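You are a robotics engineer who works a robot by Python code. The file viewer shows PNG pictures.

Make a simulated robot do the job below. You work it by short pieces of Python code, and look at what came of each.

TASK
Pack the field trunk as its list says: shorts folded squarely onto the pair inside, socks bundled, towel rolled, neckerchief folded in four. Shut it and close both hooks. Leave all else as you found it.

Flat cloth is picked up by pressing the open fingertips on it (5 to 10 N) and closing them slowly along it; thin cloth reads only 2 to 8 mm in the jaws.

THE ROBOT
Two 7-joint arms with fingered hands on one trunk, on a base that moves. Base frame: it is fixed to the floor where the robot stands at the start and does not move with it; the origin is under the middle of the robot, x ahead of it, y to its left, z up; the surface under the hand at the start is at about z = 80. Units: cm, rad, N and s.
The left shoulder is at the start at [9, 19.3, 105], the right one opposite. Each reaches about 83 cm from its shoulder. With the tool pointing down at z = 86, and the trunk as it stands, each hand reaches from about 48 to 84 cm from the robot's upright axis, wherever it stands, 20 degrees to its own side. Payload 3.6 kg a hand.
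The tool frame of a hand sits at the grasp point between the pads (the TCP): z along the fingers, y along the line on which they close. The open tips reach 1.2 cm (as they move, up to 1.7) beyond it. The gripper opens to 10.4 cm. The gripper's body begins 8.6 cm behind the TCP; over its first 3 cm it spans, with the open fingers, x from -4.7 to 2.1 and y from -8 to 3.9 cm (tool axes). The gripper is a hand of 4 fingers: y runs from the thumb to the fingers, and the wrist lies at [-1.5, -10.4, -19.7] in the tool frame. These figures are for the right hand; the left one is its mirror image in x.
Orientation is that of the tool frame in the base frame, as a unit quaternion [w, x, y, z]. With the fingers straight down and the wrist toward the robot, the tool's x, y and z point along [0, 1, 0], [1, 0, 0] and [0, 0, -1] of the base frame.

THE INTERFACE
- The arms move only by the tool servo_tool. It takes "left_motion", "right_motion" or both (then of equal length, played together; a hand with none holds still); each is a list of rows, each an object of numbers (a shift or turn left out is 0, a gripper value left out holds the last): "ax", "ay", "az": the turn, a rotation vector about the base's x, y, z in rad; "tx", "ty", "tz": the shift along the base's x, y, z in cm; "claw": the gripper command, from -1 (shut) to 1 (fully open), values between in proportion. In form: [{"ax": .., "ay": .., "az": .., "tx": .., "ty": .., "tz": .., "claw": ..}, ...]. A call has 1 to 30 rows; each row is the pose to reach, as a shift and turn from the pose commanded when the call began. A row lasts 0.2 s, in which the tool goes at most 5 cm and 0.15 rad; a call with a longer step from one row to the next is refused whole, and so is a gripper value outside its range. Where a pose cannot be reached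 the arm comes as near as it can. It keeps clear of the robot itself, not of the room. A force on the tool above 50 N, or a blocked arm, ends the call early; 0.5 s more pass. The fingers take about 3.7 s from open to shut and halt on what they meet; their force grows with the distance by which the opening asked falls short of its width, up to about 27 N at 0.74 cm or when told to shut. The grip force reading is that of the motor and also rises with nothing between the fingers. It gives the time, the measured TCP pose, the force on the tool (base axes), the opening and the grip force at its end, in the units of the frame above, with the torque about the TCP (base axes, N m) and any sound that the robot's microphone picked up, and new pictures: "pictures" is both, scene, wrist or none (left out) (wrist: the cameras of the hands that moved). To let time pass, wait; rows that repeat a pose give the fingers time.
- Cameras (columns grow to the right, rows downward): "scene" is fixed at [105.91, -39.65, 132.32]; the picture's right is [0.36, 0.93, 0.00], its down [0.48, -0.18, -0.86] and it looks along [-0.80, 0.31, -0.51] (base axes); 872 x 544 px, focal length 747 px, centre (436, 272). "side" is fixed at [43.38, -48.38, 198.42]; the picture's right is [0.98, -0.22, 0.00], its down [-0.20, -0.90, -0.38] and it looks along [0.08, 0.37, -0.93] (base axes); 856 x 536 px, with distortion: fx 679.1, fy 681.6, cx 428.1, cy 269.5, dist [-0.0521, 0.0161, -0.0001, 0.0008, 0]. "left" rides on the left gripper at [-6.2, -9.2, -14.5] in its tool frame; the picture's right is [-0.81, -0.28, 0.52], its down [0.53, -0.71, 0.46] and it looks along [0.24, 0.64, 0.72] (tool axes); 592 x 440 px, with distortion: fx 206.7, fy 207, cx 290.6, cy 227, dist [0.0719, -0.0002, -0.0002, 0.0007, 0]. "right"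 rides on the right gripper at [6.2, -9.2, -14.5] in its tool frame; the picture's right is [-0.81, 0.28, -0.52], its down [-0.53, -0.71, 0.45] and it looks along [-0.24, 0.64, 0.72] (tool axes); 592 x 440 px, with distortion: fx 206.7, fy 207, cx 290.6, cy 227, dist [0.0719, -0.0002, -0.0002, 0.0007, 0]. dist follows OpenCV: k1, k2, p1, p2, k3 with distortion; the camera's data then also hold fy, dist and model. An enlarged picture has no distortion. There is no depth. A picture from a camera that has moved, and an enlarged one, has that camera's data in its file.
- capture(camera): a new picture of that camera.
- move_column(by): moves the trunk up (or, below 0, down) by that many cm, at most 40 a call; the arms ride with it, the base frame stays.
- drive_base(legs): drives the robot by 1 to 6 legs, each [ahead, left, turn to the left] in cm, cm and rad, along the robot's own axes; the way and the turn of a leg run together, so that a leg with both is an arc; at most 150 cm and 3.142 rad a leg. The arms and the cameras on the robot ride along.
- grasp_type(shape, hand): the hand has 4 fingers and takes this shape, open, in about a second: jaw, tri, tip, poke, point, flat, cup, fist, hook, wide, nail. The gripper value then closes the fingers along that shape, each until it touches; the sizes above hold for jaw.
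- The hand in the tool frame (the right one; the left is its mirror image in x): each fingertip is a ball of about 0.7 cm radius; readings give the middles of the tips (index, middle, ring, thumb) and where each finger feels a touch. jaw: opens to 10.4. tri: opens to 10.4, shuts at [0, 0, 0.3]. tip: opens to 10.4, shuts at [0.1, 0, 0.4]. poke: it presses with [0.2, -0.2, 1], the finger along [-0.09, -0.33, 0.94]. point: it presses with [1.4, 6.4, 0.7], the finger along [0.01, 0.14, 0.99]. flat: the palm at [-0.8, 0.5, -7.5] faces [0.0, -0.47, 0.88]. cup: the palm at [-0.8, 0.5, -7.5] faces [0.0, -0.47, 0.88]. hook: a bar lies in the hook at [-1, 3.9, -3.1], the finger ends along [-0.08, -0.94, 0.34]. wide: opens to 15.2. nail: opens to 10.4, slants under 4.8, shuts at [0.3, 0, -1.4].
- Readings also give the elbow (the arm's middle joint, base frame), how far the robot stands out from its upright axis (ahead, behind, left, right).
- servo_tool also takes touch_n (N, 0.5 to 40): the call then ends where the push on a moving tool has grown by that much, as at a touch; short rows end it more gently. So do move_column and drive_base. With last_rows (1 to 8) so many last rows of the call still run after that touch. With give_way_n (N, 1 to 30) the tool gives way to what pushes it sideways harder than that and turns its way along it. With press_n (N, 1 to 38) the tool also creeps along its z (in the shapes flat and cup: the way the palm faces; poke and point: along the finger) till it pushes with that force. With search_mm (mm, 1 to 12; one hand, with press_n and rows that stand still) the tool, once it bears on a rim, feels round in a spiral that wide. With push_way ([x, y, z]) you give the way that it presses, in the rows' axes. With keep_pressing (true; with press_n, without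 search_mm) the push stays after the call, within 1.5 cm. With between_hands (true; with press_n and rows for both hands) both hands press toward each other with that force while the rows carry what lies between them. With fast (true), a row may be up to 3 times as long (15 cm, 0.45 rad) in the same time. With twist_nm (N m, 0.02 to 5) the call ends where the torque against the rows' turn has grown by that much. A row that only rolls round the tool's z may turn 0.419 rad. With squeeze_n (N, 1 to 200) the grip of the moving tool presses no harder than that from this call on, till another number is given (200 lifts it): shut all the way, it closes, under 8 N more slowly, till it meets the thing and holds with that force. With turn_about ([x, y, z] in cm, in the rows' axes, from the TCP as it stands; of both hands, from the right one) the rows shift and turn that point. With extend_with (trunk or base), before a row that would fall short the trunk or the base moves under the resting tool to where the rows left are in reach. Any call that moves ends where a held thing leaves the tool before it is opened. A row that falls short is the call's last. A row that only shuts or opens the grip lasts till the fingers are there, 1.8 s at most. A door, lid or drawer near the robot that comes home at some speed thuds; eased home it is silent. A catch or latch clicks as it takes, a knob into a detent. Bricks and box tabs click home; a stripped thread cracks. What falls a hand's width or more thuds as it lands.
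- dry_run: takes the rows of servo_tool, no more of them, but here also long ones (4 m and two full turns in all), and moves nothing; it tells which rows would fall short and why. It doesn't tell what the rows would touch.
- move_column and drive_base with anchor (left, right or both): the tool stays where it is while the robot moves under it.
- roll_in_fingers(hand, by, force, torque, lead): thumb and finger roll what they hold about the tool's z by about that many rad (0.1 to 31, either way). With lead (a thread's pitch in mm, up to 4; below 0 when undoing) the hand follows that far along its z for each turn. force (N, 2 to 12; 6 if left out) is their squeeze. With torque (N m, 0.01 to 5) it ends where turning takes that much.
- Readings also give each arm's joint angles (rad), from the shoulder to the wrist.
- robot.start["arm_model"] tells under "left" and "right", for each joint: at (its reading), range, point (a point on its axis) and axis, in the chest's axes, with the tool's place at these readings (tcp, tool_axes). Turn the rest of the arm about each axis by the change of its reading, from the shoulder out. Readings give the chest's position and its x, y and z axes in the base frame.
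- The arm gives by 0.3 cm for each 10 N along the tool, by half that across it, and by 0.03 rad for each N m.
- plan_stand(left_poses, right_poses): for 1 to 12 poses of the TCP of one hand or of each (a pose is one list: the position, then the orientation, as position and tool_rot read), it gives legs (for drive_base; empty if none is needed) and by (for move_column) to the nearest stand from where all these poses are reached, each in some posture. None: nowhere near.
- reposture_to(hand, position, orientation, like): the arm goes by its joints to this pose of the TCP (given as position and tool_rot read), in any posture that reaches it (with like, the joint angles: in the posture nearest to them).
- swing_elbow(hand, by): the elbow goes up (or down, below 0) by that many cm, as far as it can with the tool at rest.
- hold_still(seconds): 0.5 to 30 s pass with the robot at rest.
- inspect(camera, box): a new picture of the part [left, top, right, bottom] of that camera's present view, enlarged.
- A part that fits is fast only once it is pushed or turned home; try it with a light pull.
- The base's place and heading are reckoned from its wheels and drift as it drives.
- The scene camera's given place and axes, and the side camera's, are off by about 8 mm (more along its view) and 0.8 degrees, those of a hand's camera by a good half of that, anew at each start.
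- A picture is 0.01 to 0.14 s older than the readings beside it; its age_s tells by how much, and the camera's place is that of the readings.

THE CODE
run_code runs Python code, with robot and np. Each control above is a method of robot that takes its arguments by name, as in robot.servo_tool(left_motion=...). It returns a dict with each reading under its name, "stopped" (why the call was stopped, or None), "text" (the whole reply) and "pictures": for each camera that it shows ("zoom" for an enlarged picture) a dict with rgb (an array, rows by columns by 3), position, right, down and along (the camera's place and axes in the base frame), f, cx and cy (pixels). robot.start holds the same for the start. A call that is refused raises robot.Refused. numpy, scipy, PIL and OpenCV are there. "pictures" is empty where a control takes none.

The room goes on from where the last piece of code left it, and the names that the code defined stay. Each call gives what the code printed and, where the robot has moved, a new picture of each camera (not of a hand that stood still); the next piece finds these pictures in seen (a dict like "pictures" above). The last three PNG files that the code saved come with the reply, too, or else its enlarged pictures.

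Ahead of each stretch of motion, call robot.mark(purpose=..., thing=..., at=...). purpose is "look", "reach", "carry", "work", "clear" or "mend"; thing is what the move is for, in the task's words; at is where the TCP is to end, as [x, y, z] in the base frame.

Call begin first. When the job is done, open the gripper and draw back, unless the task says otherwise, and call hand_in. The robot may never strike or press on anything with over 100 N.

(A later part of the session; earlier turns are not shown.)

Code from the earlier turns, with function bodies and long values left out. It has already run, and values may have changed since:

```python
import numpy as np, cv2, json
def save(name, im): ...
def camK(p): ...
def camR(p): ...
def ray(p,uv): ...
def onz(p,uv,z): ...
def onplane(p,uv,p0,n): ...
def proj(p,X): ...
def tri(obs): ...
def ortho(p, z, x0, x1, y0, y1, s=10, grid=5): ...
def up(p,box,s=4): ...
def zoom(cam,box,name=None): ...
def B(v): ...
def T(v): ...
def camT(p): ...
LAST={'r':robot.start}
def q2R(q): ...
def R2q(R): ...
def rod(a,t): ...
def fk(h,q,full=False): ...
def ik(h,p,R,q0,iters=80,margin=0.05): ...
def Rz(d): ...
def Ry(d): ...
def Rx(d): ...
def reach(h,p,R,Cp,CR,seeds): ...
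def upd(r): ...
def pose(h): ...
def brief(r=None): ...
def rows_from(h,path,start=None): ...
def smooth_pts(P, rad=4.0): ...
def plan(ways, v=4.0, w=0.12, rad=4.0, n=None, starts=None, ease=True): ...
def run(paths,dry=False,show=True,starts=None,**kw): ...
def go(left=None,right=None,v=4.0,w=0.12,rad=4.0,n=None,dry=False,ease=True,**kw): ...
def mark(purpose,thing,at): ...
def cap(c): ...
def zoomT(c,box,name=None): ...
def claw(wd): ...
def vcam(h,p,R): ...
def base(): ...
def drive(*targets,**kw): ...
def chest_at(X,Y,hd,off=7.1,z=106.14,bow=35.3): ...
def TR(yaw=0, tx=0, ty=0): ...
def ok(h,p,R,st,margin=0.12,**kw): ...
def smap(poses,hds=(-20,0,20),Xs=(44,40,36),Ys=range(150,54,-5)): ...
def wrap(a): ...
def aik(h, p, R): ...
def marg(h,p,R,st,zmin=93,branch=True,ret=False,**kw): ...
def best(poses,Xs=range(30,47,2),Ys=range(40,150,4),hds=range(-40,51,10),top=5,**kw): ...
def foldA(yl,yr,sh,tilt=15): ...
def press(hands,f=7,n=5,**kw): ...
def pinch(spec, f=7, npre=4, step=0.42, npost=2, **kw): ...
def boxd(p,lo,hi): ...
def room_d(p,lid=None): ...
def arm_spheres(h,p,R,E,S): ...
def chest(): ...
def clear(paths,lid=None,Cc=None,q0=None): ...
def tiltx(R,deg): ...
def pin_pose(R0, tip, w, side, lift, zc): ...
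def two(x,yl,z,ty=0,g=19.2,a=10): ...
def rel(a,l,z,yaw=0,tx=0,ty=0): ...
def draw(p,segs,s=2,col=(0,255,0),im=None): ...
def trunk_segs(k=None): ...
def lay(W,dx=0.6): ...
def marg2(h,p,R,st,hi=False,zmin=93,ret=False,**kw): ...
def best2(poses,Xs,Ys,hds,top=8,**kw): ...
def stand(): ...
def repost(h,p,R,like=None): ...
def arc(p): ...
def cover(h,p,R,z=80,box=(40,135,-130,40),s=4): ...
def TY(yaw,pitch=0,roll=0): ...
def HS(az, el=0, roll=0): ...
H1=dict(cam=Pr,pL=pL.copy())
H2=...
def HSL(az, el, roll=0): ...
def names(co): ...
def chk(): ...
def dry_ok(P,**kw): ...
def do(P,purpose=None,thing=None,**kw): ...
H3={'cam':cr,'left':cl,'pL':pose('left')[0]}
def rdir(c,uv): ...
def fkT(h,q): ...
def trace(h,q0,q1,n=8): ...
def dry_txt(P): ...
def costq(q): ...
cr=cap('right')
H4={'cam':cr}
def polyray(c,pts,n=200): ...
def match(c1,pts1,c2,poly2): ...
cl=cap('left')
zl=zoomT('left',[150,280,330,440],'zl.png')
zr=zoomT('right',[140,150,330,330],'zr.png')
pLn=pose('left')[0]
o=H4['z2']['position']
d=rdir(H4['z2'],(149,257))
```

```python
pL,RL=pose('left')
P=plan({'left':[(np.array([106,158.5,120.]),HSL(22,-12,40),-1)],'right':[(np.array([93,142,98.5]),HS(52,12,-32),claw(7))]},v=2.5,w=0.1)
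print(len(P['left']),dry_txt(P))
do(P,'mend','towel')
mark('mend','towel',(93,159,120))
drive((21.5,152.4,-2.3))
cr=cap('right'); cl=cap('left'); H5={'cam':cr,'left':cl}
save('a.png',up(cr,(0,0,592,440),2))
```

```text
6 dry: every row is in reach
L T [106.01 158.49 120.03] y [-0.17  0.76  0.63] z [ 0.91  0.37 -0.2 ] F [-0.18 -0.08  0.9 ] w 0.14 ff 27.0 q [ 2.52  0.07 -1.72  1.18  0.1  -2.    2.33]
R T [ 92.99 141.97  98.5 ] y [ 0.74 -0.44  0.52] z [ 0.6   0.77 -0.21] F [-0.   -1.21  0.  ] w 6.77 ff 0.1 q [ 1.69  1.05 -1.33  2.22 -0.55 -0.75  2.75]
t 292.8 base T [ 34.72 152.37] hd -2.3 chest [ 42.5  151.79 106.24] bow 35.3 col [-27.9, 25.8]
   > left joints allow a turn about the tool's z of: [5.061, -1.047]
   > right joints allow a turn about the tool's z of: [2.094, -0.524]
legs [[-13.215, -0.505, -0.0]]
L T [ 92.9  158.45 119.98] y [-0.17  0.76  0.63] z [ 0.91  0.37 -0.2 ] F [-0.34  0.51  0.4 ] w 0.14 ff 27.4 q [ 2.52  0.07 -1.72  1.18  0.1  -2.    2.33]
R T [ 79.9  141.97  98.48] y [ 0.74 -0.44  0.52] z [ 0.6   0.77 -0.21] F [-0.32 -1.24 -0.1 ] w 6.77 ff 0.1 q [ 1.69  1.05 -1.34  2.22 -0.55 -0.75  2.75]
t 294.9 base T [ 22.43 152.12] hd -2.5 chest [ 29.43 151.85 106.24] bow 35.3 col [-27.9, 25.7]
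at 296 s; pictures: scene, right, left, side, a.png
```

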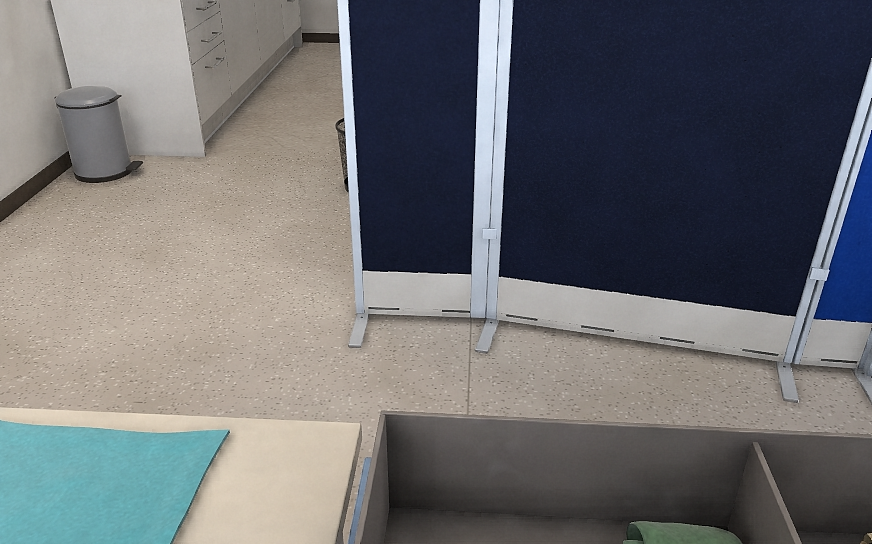

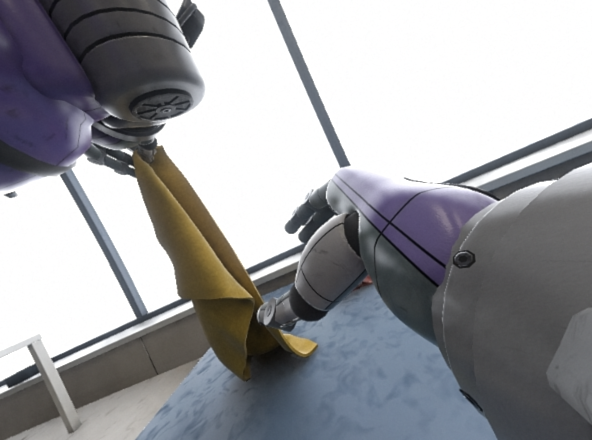

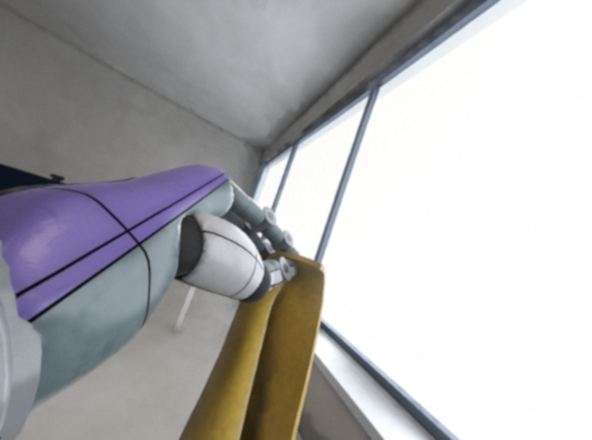

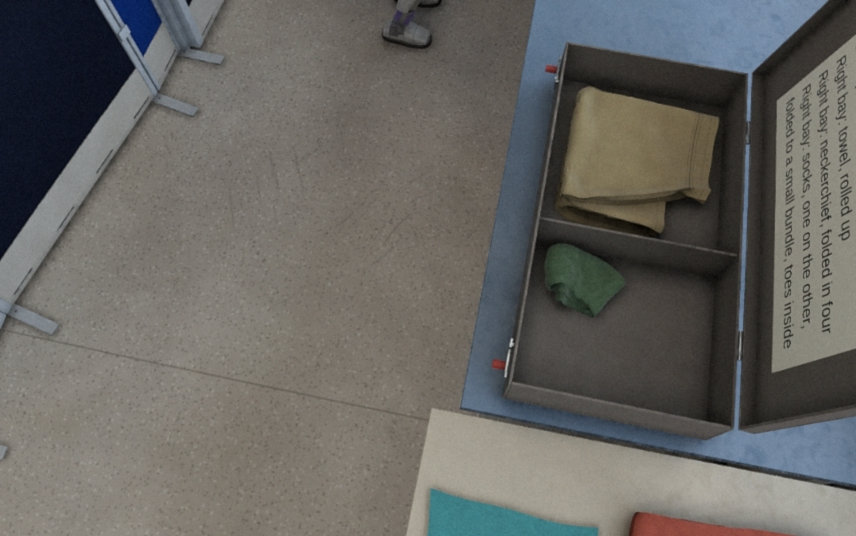

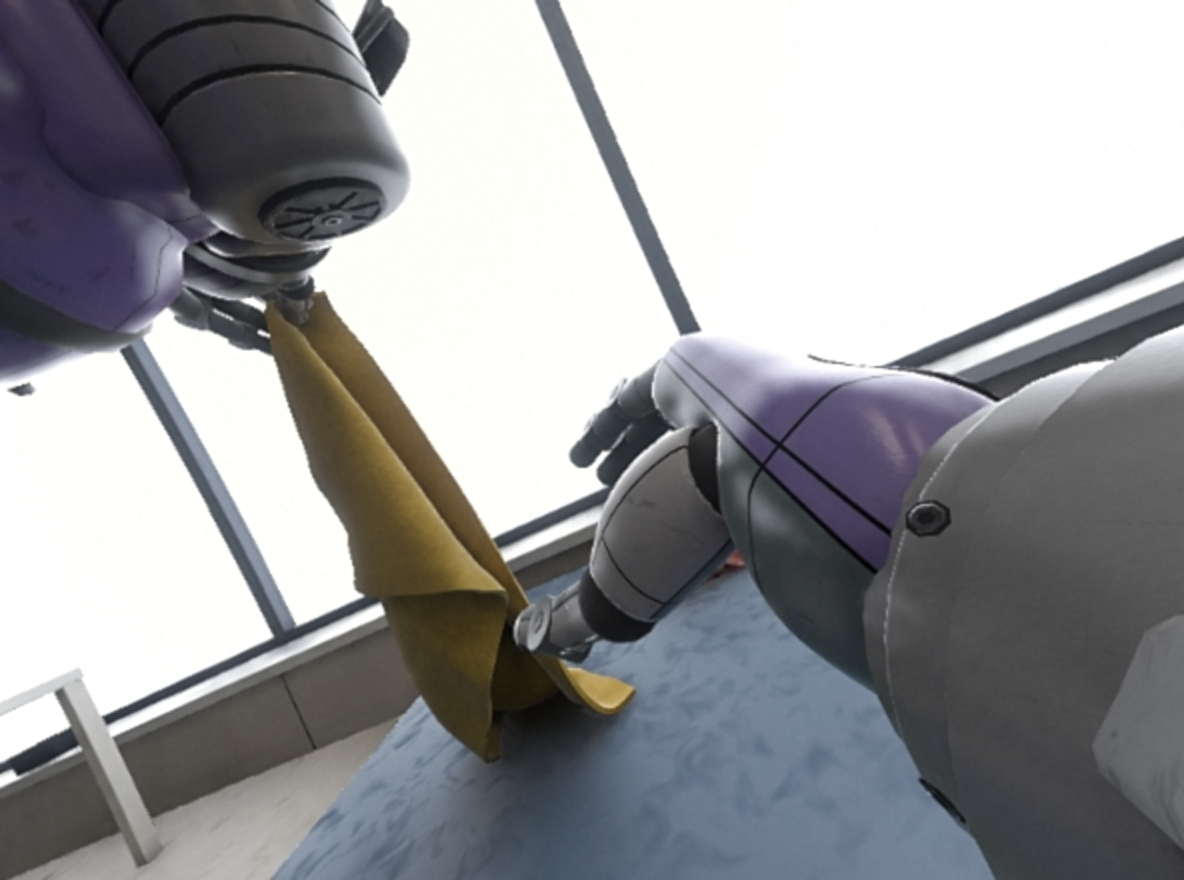

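```python
zr=zoomT('right',[110,130,340,400],'zr.png'); H5['zr']=zr
z2=zoomT('right',[155,250,275,340],'z2.png'); H5['z2']=z2
pLn=pose('left')[0]
print('pinch px',proj(cr,pLn),proj(zr,pLn))
def mind(c,uv,p):
    o=c['position']; d=rdir(c,uv); t=(p-o)@d; q=o+t*d; return round(t,1),np.round(q,1),round(np.linalg.norm(q-p),1)
print('now tip',mind(cr,(179,295),pLn),'fold',mind(cr,(252,297),pLn))
print('H1',mind(H1['cam'],(130+182/3,30+312/3),H1['pL']),proj(H1['cam'],H1['pL']), 'fold',mind(H1['cam'],(130+228/3,30+435/3),H1['pL']))
print('H2',mind(H2['cam'],(130+229/3,30+345/3),H2['pL']),proj(H2['cam'],H2['pL']), 'fold',mind(H2['cam'],(130+272/3,30+440/3),H2['pL']))
print('H3',mind(H3['z2'],(258,177),H3['pL']), 'fold',mind(H3['z2'],(360,372),H3['pL']))
```

```text
pinch px [[149.73 160.27]] [[168.59  52.42]]
now tip (np.float64(35.2), array([ 88.9, 160.8,  99.4]), np.float64(21.1)) fold (np.float64(31.5), array([ 89.9, 151.6,  94.8]), np.float64(26.3))
H1 (np.float64(48.8), array([ 88.4, 162.2, 107.5]), np.float64(23.1)) [[279.64  57.02]] fold (np.float64(46.6), array([ 91.5, 156.8, 102.5]), np.float64(27.3))
H2 (np.float64(59.5), array([ 97.4, 168.8, 107.9]), np.float64(23.3)) [[274.94  79.52]] fold (np.float64(57.8), array([101.1, 163.3, 103.4]), np.float64(27.2))
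H3 (np.float64(58.1), array([102.3, 162.6, 106.4]), np.float64(21.3)) fold (np.float64(55.5), array([106.9, 152.4, 100.3]), np.float64(27.3))
at 298 s; pictures: zr.png, z2.png
```

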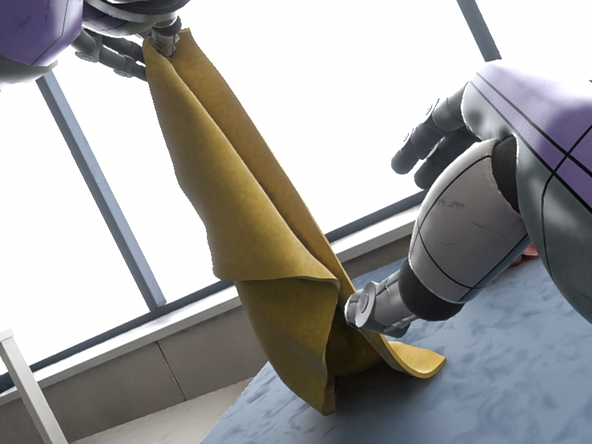

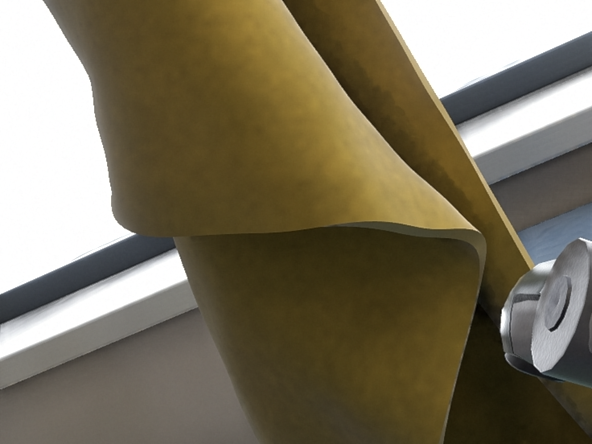

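```python
st=stand()
for p,Rr in [((80,150,94),HS(30,8,-30)),((80,152,93.5),HS(35,10,-30)),((81,152,93.5),HS(30,10,-35)),((82,154,93),HS(35,10,-35))]:
    p=np.array(p,float); P=plan({'right':[(p,Rr,claw(7))]},v=2.5,w=0.1)
    print(p,len(P['right']),dry_txt(P),'cam',np.round(p+Rr@np.array([6.2,-9.2,-14.5]),1),'wrist',np.round(p+Rr@np.array([-1.5,-10.4,-19.7]),1))
print(cr['position'],T(LAST['r']['left_elbow']))
```

```text
[ 80. 150.  94.] 6 dry: every row is in reach cam [ 62.1 152.5  96.8] wrist [ 58.2 146.9  90.3]
[ 80.  152.   93.5] 7 dry: every row is in reach cam [ 62.1 153.   96.8] wrist [ 58.4 147.   90.5]
[ 81.  152.   93.5] 7 dry: every row is in reach cam [ 63.1 154.4  95.8] wrist [ 59.3 148.3  89.8]
[ 82. 154.  93.] 8 dry: every row is in reach cam [ 63.9 154.9  95.3] wrist [ 60.7 148.4  89.3]
[ 62.43 137.73 101.92] [ 61.57 169.03 114.8 ]
at 298 s; pictures: scene, side
```

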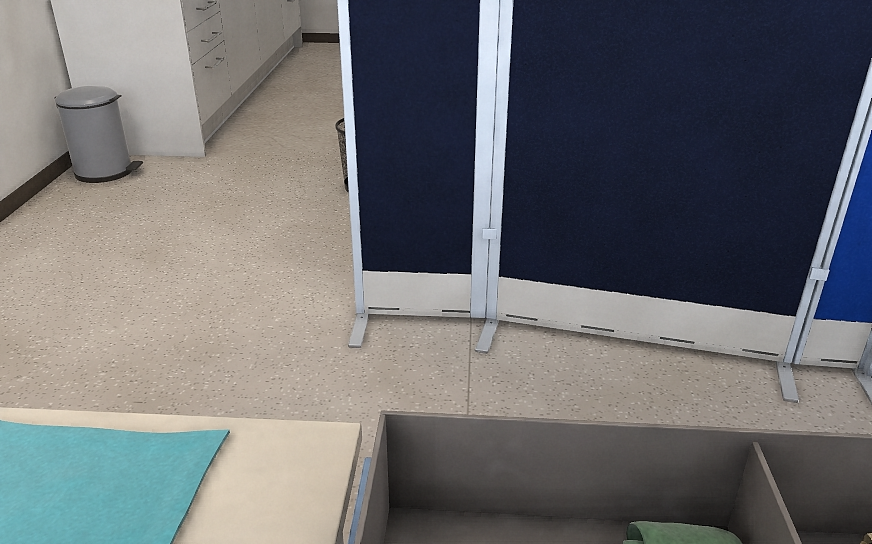

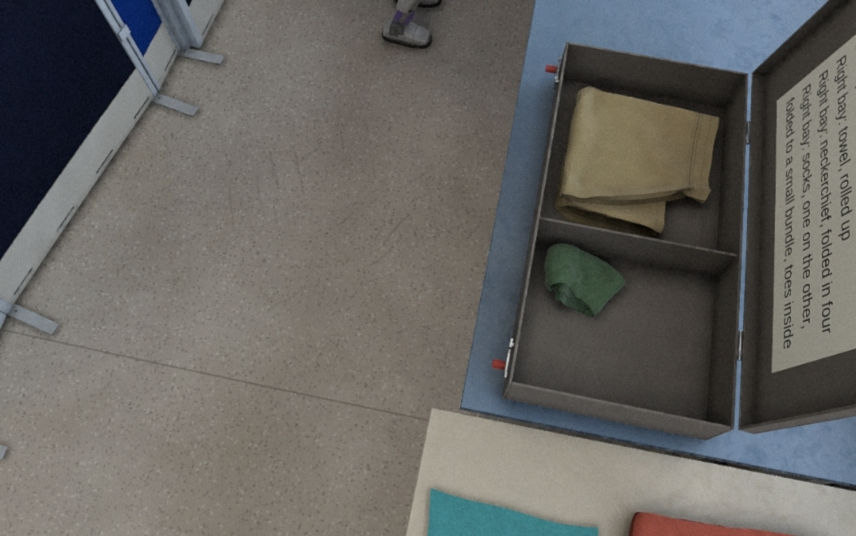

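```python
P=plan({'right':[(np.array([79.5,151,94.5]),HS(30,8,-30),claw(7))]},v=2.5,w=0.1)
do(P,'reach','towel')
cr=cap('right'); H6={'cam':cr}
save('a.png',up(cr,(0,0,592,440),2))
print(proj(cr,np.array([88.9,160.8,99.4])))
```

```text
L T [ 92.82 158.43 120.01] y [-0.17  0.76  0.63] z [ 0.91  0.37 -0.2 ] F [-0.26  0.32  0.3 ] w 0.14 ff 26.9 q [ 2.52  0.07 -1.72  1.18  0.1  -2.    2.33]
R T [ 79.36 151.    94.56] y [ 0.49 -0.72  0.49] z [ 0.86  0.49 -0.13] F [-0.44 -0.97  0.2 ] w 6.77 ff 0.1 q [ 1.55  0.49 -1.42  2.12 -0.75 -1.51  2.5 ]
t 299.6 base T [ 22.4  152.12] hd -2.5 chest [ 29.37 151.84 106.24] bow 35.3 col [-27.9, 25.7]
   > right joints allow a turn about the tool's z of: [2.269, -6.109]
[[187.07 268.7 ]]
at 300 s; pictures: scene, right, side, a.png
```

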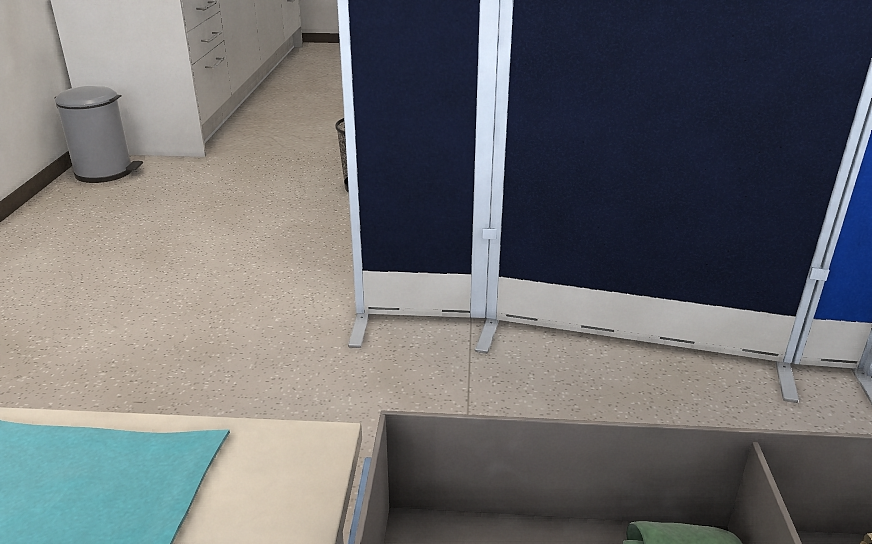

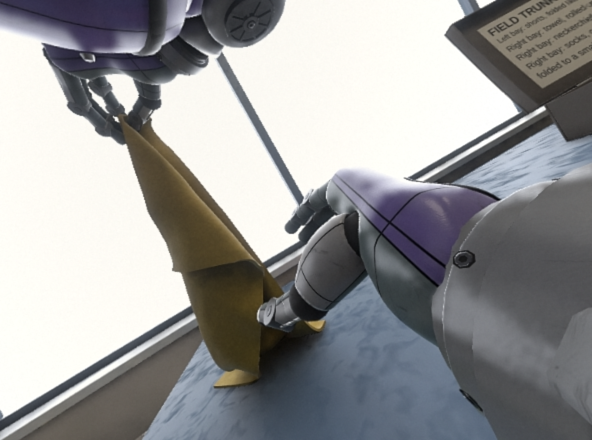

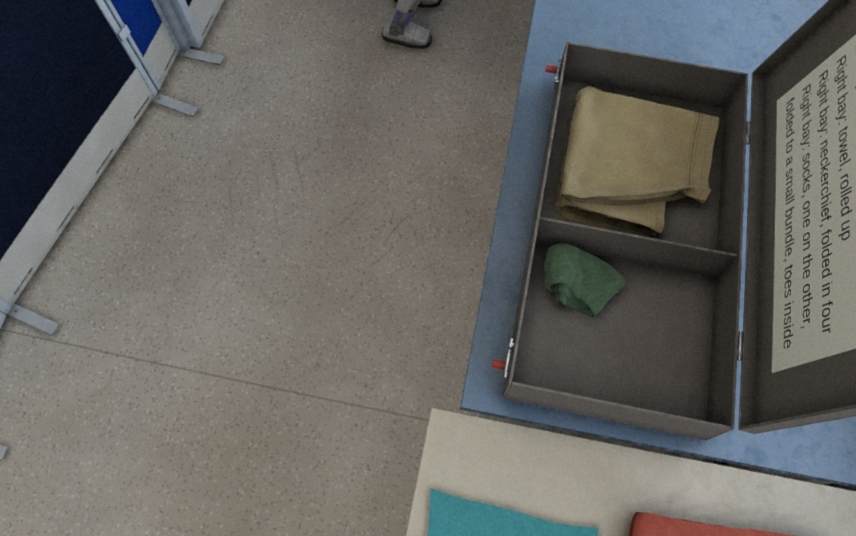

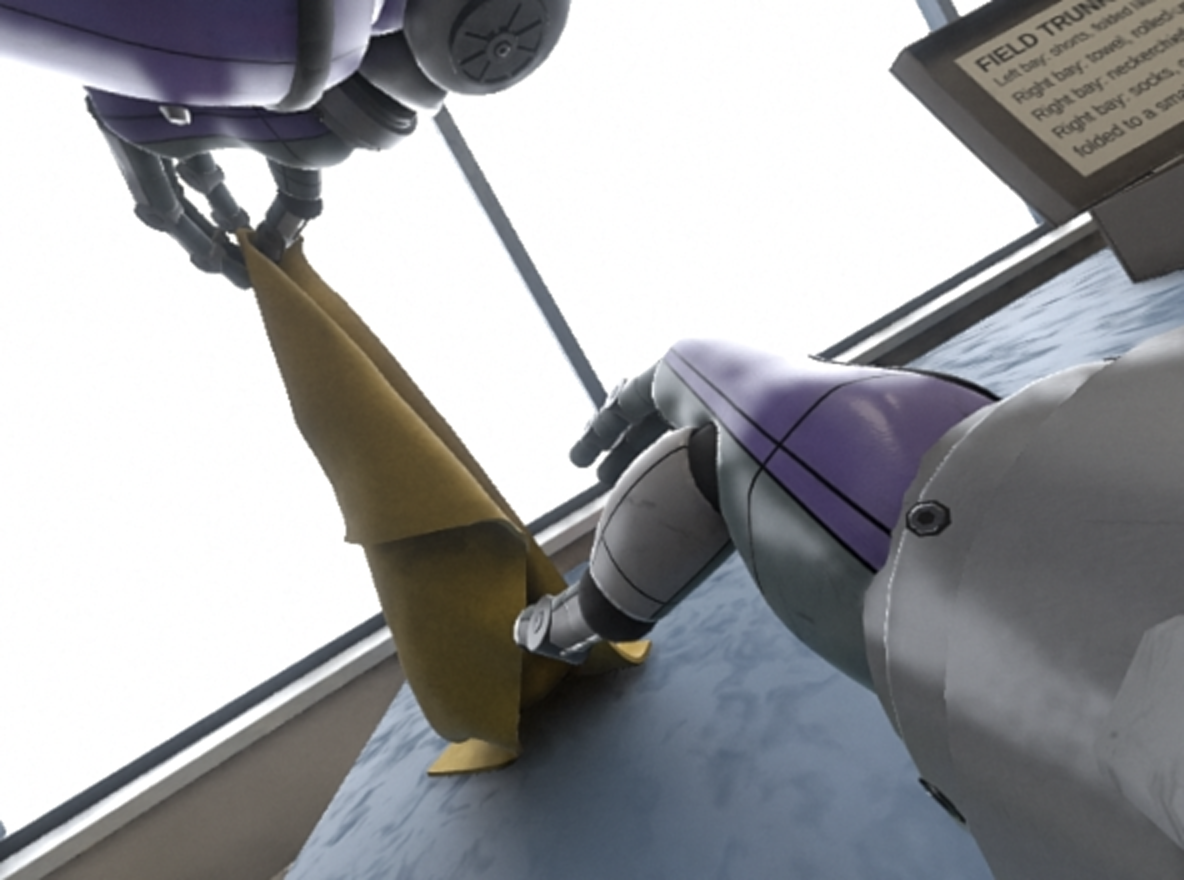

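```python
z2=zoomT('right',[150,220,280,317],'z2.png'); H6['z2']=z2
b6=(173,271); 
print(tri([(H6['cam'],b6),(H5['cam'],(179,293))]))
print('fold',tri([(H6['cam'],(262,270)),(H5['z2'],(484,240))]))
print('kink',tri([(H6['cam'],(149,213)),(H5['cam'],(156,235))]))
print('C',onz(H6['cam'],(214,386),80.4), 'D', onz(H5['zr'],(443,360),81))
```

```text
(array([ 91.21, 162.78,  99.82]), [0.35, 0.35])
fold (array([ 93.48, 153.2 ,  93.95]), [0.31, 0.31])
kink (array([ 92.05, 162.36, 108.8 ]), [0.36, 0.36])
C [103.74 169.5   80.4 ] D [ 97.37 148.36  81.  ]
at 300 s; pictures: z2.png
```

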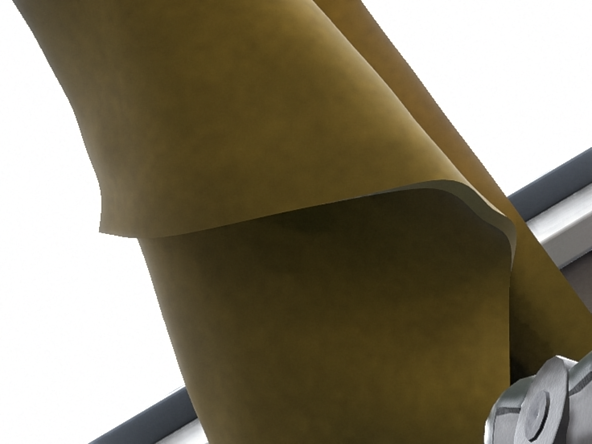

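```python
zb=zoomT('right',[190,290,350,410],'zb.png'); H6['zb']=zb
save('h5.png',up(H5['cam'],(190,280,350,400),5))
for nm,c,uv,zz in [('C tip',H6['cam'],(214,386),80.4),('C root',H6['cam'],(259,376),80.6),('D tip6',H6['cam'],(325,321),81),('D tip5',H5['cam'],(317,344),81),('D5 b',H5['cam'],(305,357),80.5),('bottom5',H5['cam'],(247,380),80.4)]:
    print(nm,np.round(onz(c,uv,zz),1))
print(tri([(H6['cam'],(325,321)),(H5['cam'],(317,344))]))
```

```text
C tip [103.7 169.5  80.4]
C root [ 96.5 161.   80.6]
D tip6 [ 97.2 148.2  81. ]
D tip5 [ 97.6 148.1  81. ]
D5 b [ 96.2 150.6  80.5]
bottom5 [ 96.1 161.8  80.4]
(array([ 97.64, 148.12,  80.9 ]), [0.09, 0.09])
at 300 s; pictures: zb.png, h5.png
```

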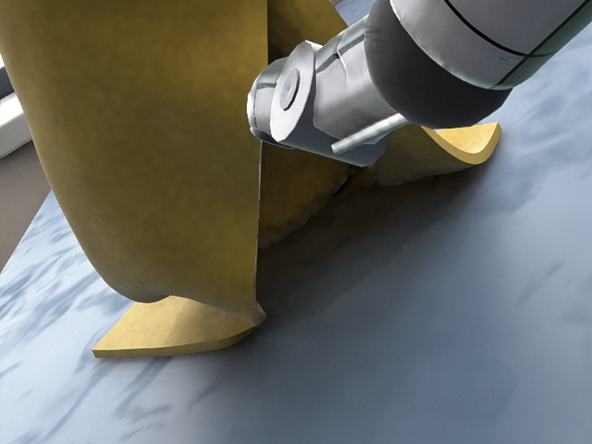

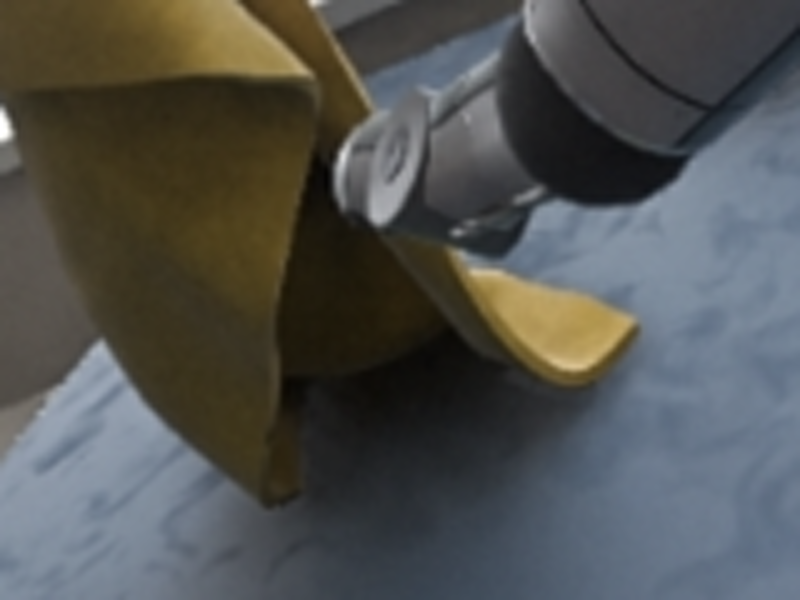

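```python
pL,RL=pose('left'); pR,RR=pose('right')
WL=[(np.array([86,162,116.]),TY(5,65,-40),-1),(np.array([77,165,108.]),TY(-30,45,-25),-1),(np.array([72,165,97.]),TY(-45,25,-10),-1),(np.array([73,164,85.5]),TY(-45,15,0),-1)]
WR=[(np.array([79,138,96.]),TY(25,50,25),claw(6)),(np.array([82,133,99.]),TY(25,30,10),claw(5))]
P=plan({'left':WL,'right':WR},v=3.5,w=0.12); print(len(P['left']),dry_txt(P))
print(np.round(RL,2)); print(np.round(TY(5,65,-40),2))
for a,b in zip(P['left'][::3],P['right'][::3]):
    wl=a[0]+a[1]@np.array([1.5,-10.4,-19.7]); wr=b[0]+b[1]@np.array([-1.5,-10.4,-19.7])
    print(np.round(a[0]),np.round(wl),np.round(b[0]),np.round(wr),round(np.linalg.norm(a[0]-np.array([97.6,148.1,80.9])),1))
```

```text
Traceback (most recent call last):
  File "code127", line 4, in <module>
    P=plan({'left':WL,'right':WR},v=3.5,w=0.12); print(len(P['left']),dry_txt(P))
  File "code8", line 59, in plan
    rr=sl(U); da=(rr[1:]*rr[:-1].inv()).magnitude()
ValueError: Interpolation times must be within the range [0, 2], both inclusive.
at 300 s; pictures: none, as the robot has not moved
```

```python
WR=[(np.array([79,143,95.]),TY(28,65,42),claw(6)),(np.array([80,136,97.]),TY(25,45,25),claw(5.5)),(np.array([82,133,99.]),TY(25,32,12),claw(5)),(np.array([83,133,99.]),TY(25,30,10),claw(5))]
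P=plan({'left':WL,'right':WR},v=3.5,w=0.12); print(len(P['left']),dry_txt(P))
print(np.round(RR,2)); print(np.round(TY(28,65,42),2))
for a,b in zip(P['left'][::2],P['right'][::2]):
    wl=a[0]+a[1]@np.array([1.5,-10.4,-19.7]); wr=b[0]+b[1]@np.array([-1.5,-10.4,-19.7])
    print(np.round(a[0]),np.round(wl),np.round(b[0]),np.round(wr),round(np.linalg.norm(a[0]-np.array([97.6,148.1,80.9])),1))
```

```text
22 dry: every row is in reach
[[-0.15  0.49  0.86]
 [ 0.49 -0.72  0.49]
 [ 0.86  0.49 -0.13]]
[[-0.1   0.59  0.8 ]
 [ 0.79 -0.44  0.43]
 [ 0.61  0.67 -0.42]]
[ 92. 159. 120.] [ 75. 145. 116.] [ 79. 150.  95.] [ 58. 147.  91.] 40.5
[ 89. 160. 118.] [ 69. 150. 116.] [ 79. 147.  95.] [ 57. 142.  93.] 39.8
[ 85. 162. 115.] [ 64. 155. 116.] [ 79. 143.  95.] [ 57. 138.  96.] 39.1
[ 83. 163. 114.] [ 61. 160. 115.] [ 79. 141.  96.] [ 58. 135.  98.] 38.6
[ 81. 164. 111.] [ 59. 165. 115.] [ 80. 139.  96.] [ 58. 133. 100.] 38.2
[ 79. 164. 109.] [ 58. 170. 115.] [ 80. 137.  97.] [ 59. 131. 102.] 37.9
[ 76. 165. 106.] [ 57. 174. 114.] [ 80. 136.  97.] [ 60. 129. 105.] 37.2
[ 74. 165. 102.] [ 58. 176. 113.] [ 81. 134.  98.] [ 62. 127. 107.] 35.8
[ 73. 165.  98.] [ 59. 177. 111.] [ 82. 133.  99.] [ 64. 126. 109.] 34.6
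[ 72. 165.  92.] [ 61. 177. 107.] [ 82. 133.  99.] [ 65. 125. 110.] 32.1
[ 73. 164.  86.] [ 63. 176. 103.] [ 83. 133.  99.] [ 66. 125. 111.] 29.9
at 300 s; pictures: scene, side
```

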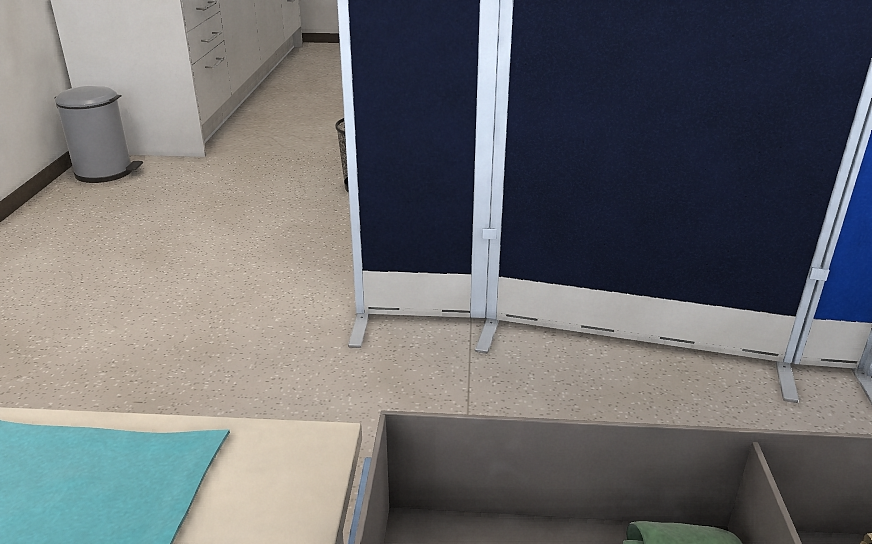

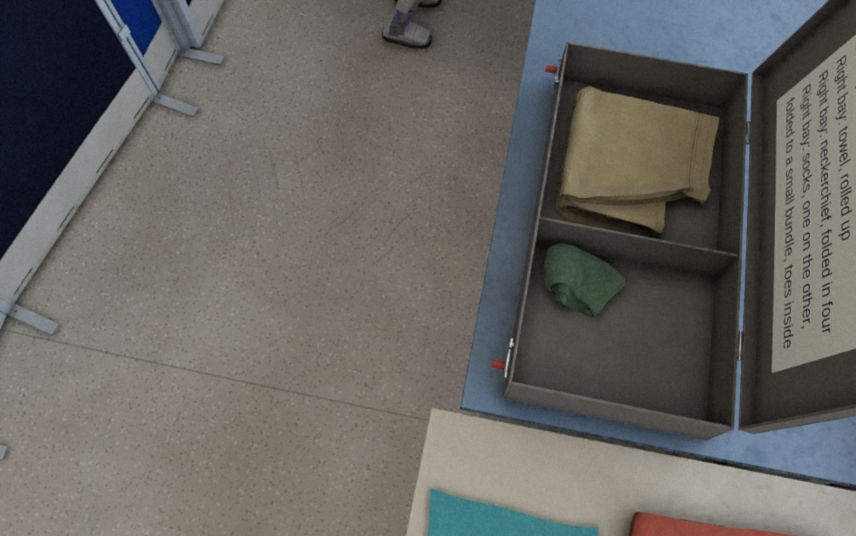

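```python
do(P,'carry','towel')
cr=cap('right'); cl=cap('left')
save('a.png',up(cr,(0,100,400,440),3)); save('b.png',up(cl,(192,100,592,440),3))
```

```text
L T [ 73.04 164.01  85.42] y [ 0.68 -0.69  0.26] z [ 0.18 -0.18 -0.97] F [-0.31  0.19 -0.2 ] w 0.14 ff 27.7 q [ 2.4   1.21 -1.93  2.21  1.15 -0.53  0.49]
R T [ 83.06 133.04  98.93] y [0.85 0.2  0.49] z [ 0.45  0.21 -0.87] F [ 0.05 -1.08 -0.1 ] w 4.92 ff 0.1 q [ 2.33  1.11 -1.55  2.03  0.89 -0.75  0.99]
t 304.4 base T [ 22.4  152.12] hd -2.5 chest [ 29.34 151.84 106.33] bow 35.2 col [-27.9, 25.7]
   > left joints allow a turn about the tool's z of: [0.0, -2.269]
   > right joints allow a turn about the tool's z of: [2.443, -0.349]
at 305 s; pictures: scene, right, left, side, a.png, b.png
```

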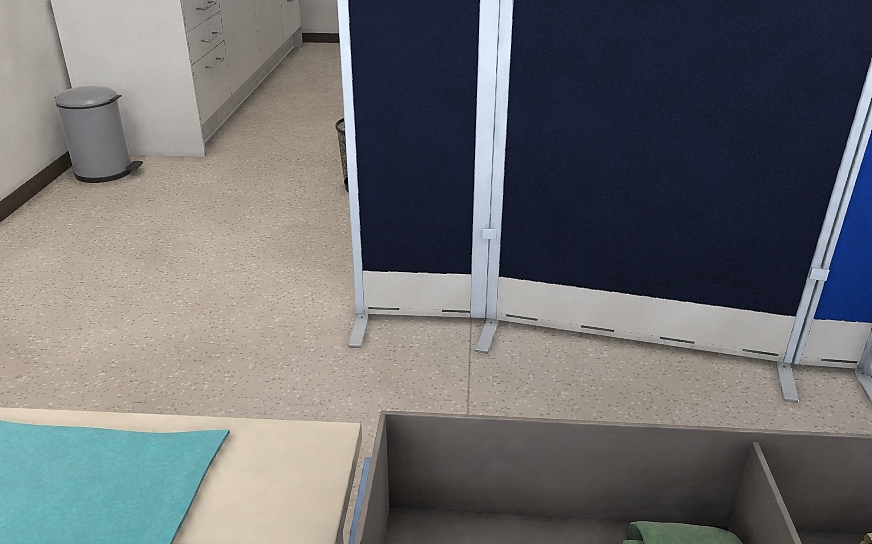

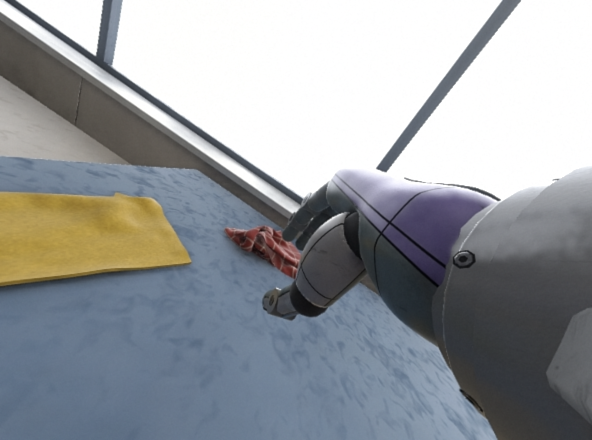

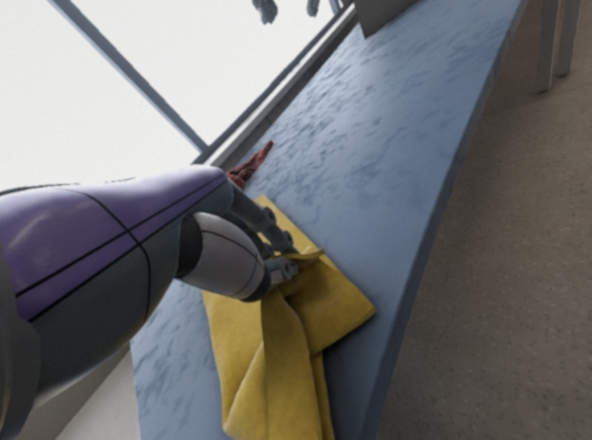

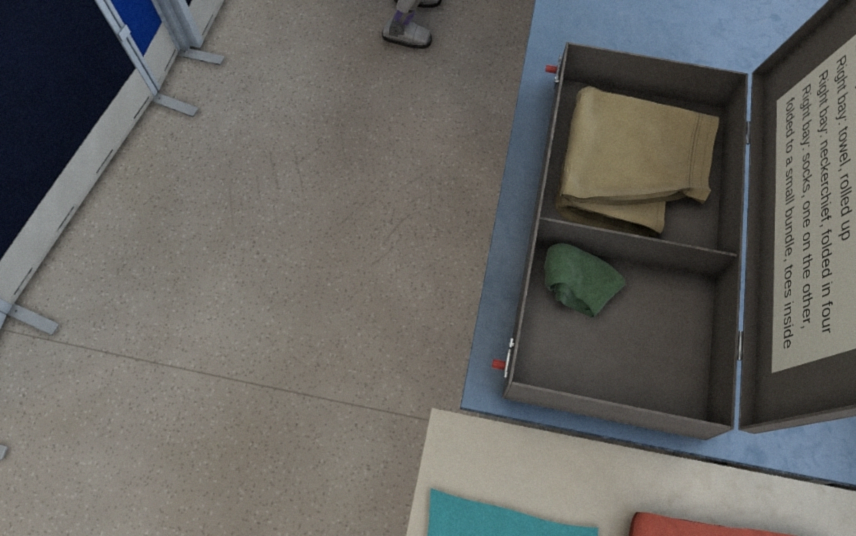

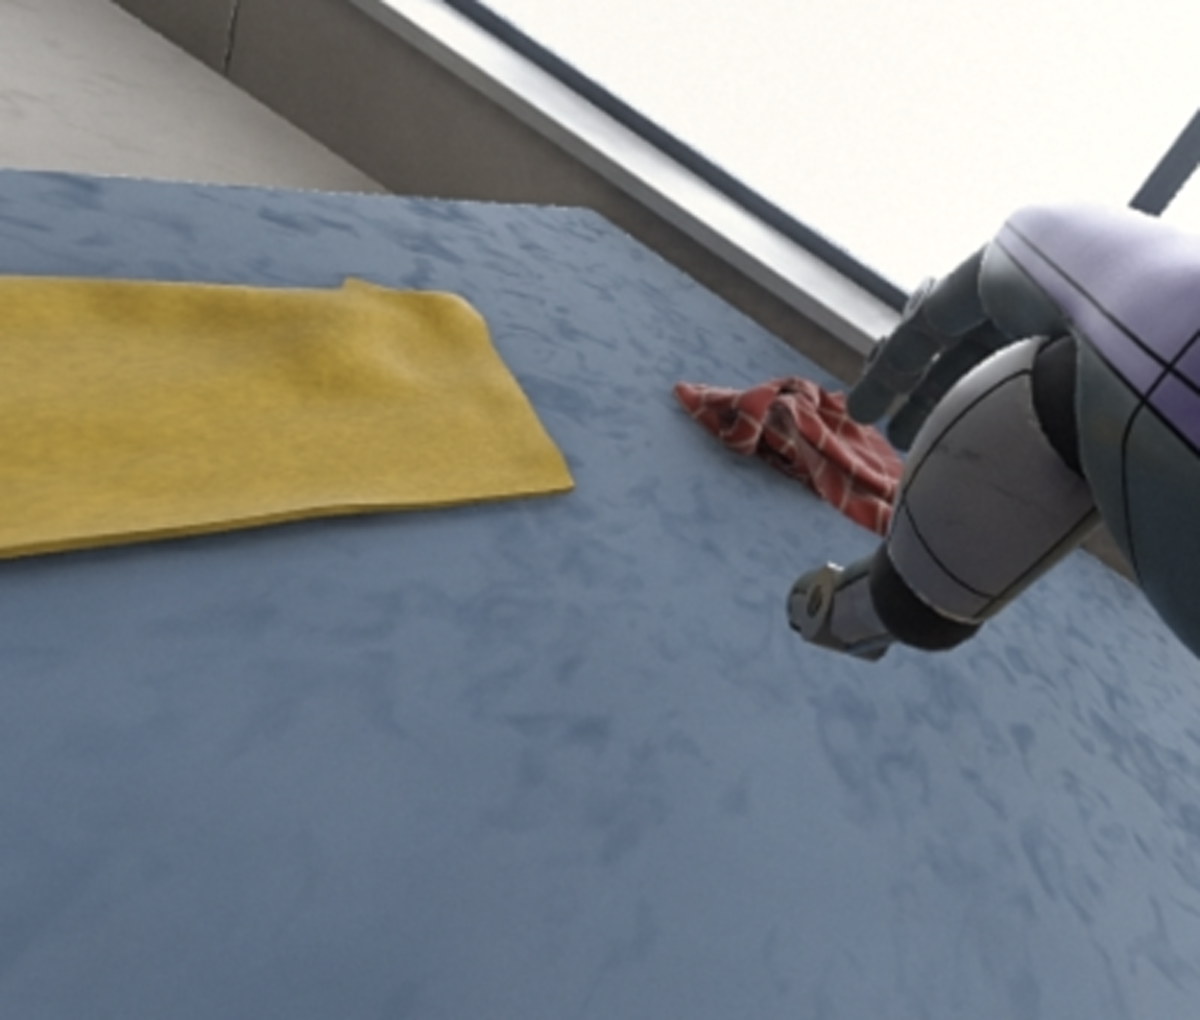

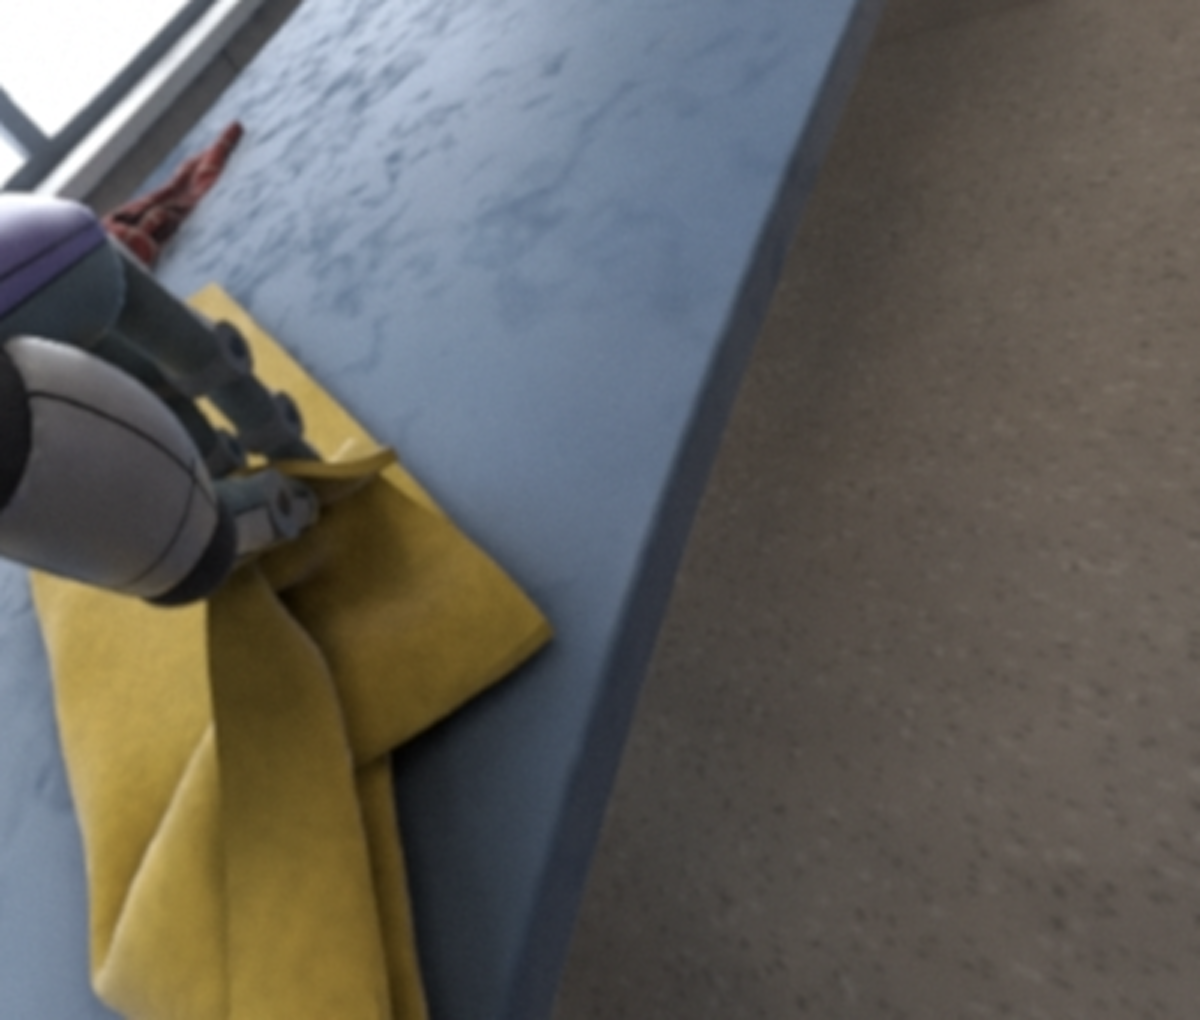

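```python
save('o1.png',ortho(cr,80.6,62,118,135,183,s=14))
save('o2.png',ortho(cl,81.0,62,118,135,183,s=14))
z=zoomT('right',[90,170,200,270],'z.png')
print('D',onz(cr,(191,262),80.5),'Ctip',onz(cr,(116,193),80.5))
```

```text
D [ 97.42 147.44  80.5 ] Ctip [101.81 169.01  80.5 ]
at 305 s; pictures: o1.png, o2.png, z.png
```

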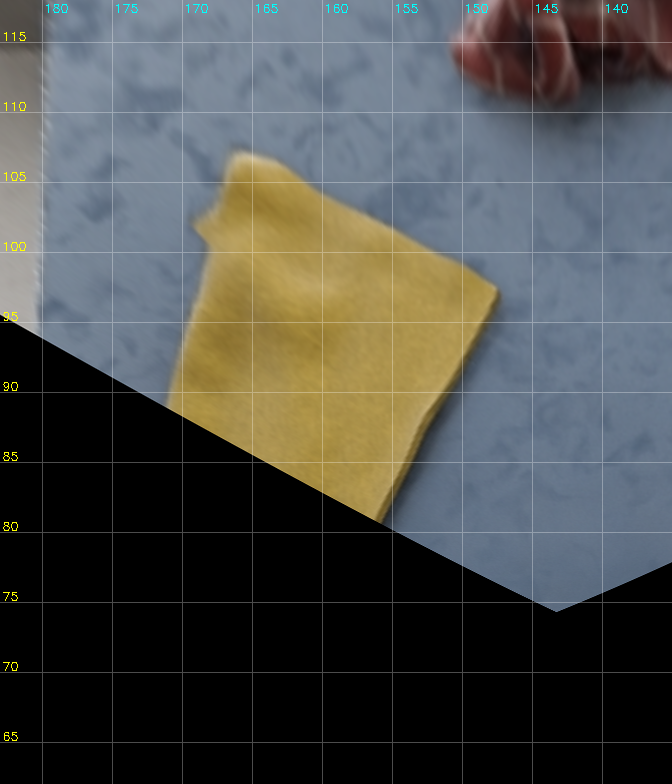

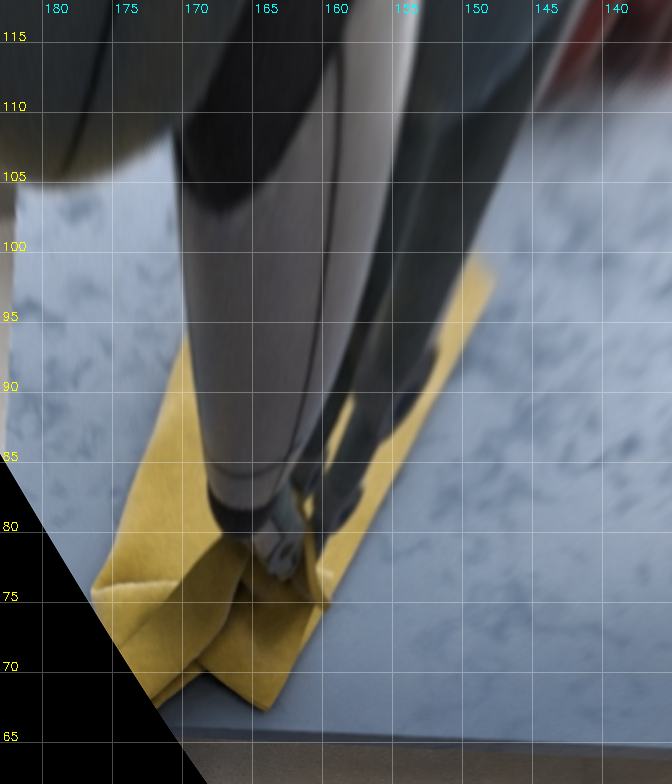

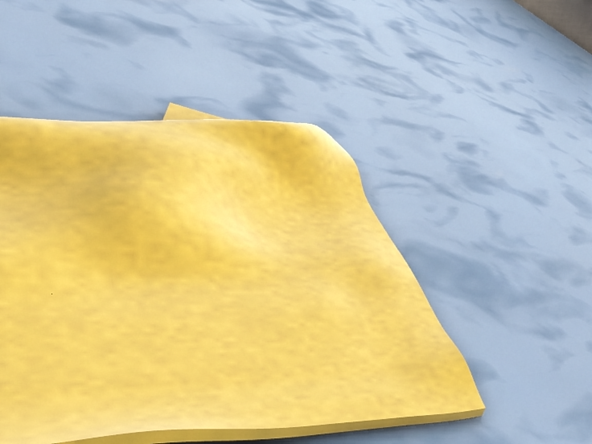

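```python
pL,RL=pose('left'); pR,RR=pose('right')
P=plan({'left':[(pL,RL,claw(3.5))]},n=5)
do(P,'clear','towel',show=False)
WL=[(pL+np.array([0,0,6]),RL,claw(4.5)),(np.array([80,170,97.]),TY(-25,25,0),claw(5))]
WR=[(pR+np.array([0,3,-1]),TY(10,28,5),claw(5)),(np.array([78,143,97.]),TY(-5,20,0),claw(5))]
P=plan({'left':WL,'right':WR},v=3.5,w=0.12); print(dry_txt(P))
do(P,'reach','towel',show=False)
mark('reach','towel',(94,170,97))
drive((37,154,-2.5))
cr=cap('right'); cl=cap('left')
save('o1.png',np.hstack([ortho(cl,80.6,75,118,140,183,s=14),ortho(cr,80.6,75,118,140,183,s=14)]))
save('b.png',up(cl,(192,140,592,440),3))
```

```text
dry: every row is in reach
legs [[14.506, 2.512, -0.0]]
L T [ 94.9  171.82  97.07] y [ 0.82 -0.38  0.43] z [ 0.39 -0.18 -0.9 ] F [-0.17  0.36 -0.3 ] w 4.97 ff 0.1 q [ 2.6   1.27 -1.86  2.14  1.06 -0.68  0.79]
R T [ 92.92 144.8   97.03] y [ 0.94 -0.08  0.34] z [ 0.34 -0.03 -0.94] F [-0.12 -0.94  0.1 ] w 4.92 ff 0.0 q [ 2.38  0.66 -1.54  2.15  0.79 -1.57  1.52]
t 310.5 base T [ 36.88 154.11] hd -2.5 chest [ 44.27 153.74 106.23] bow 35.3 col [-27.9, 25.7]
at 310 s; pictures: scene, right, left, side, o1.png, b.png
```

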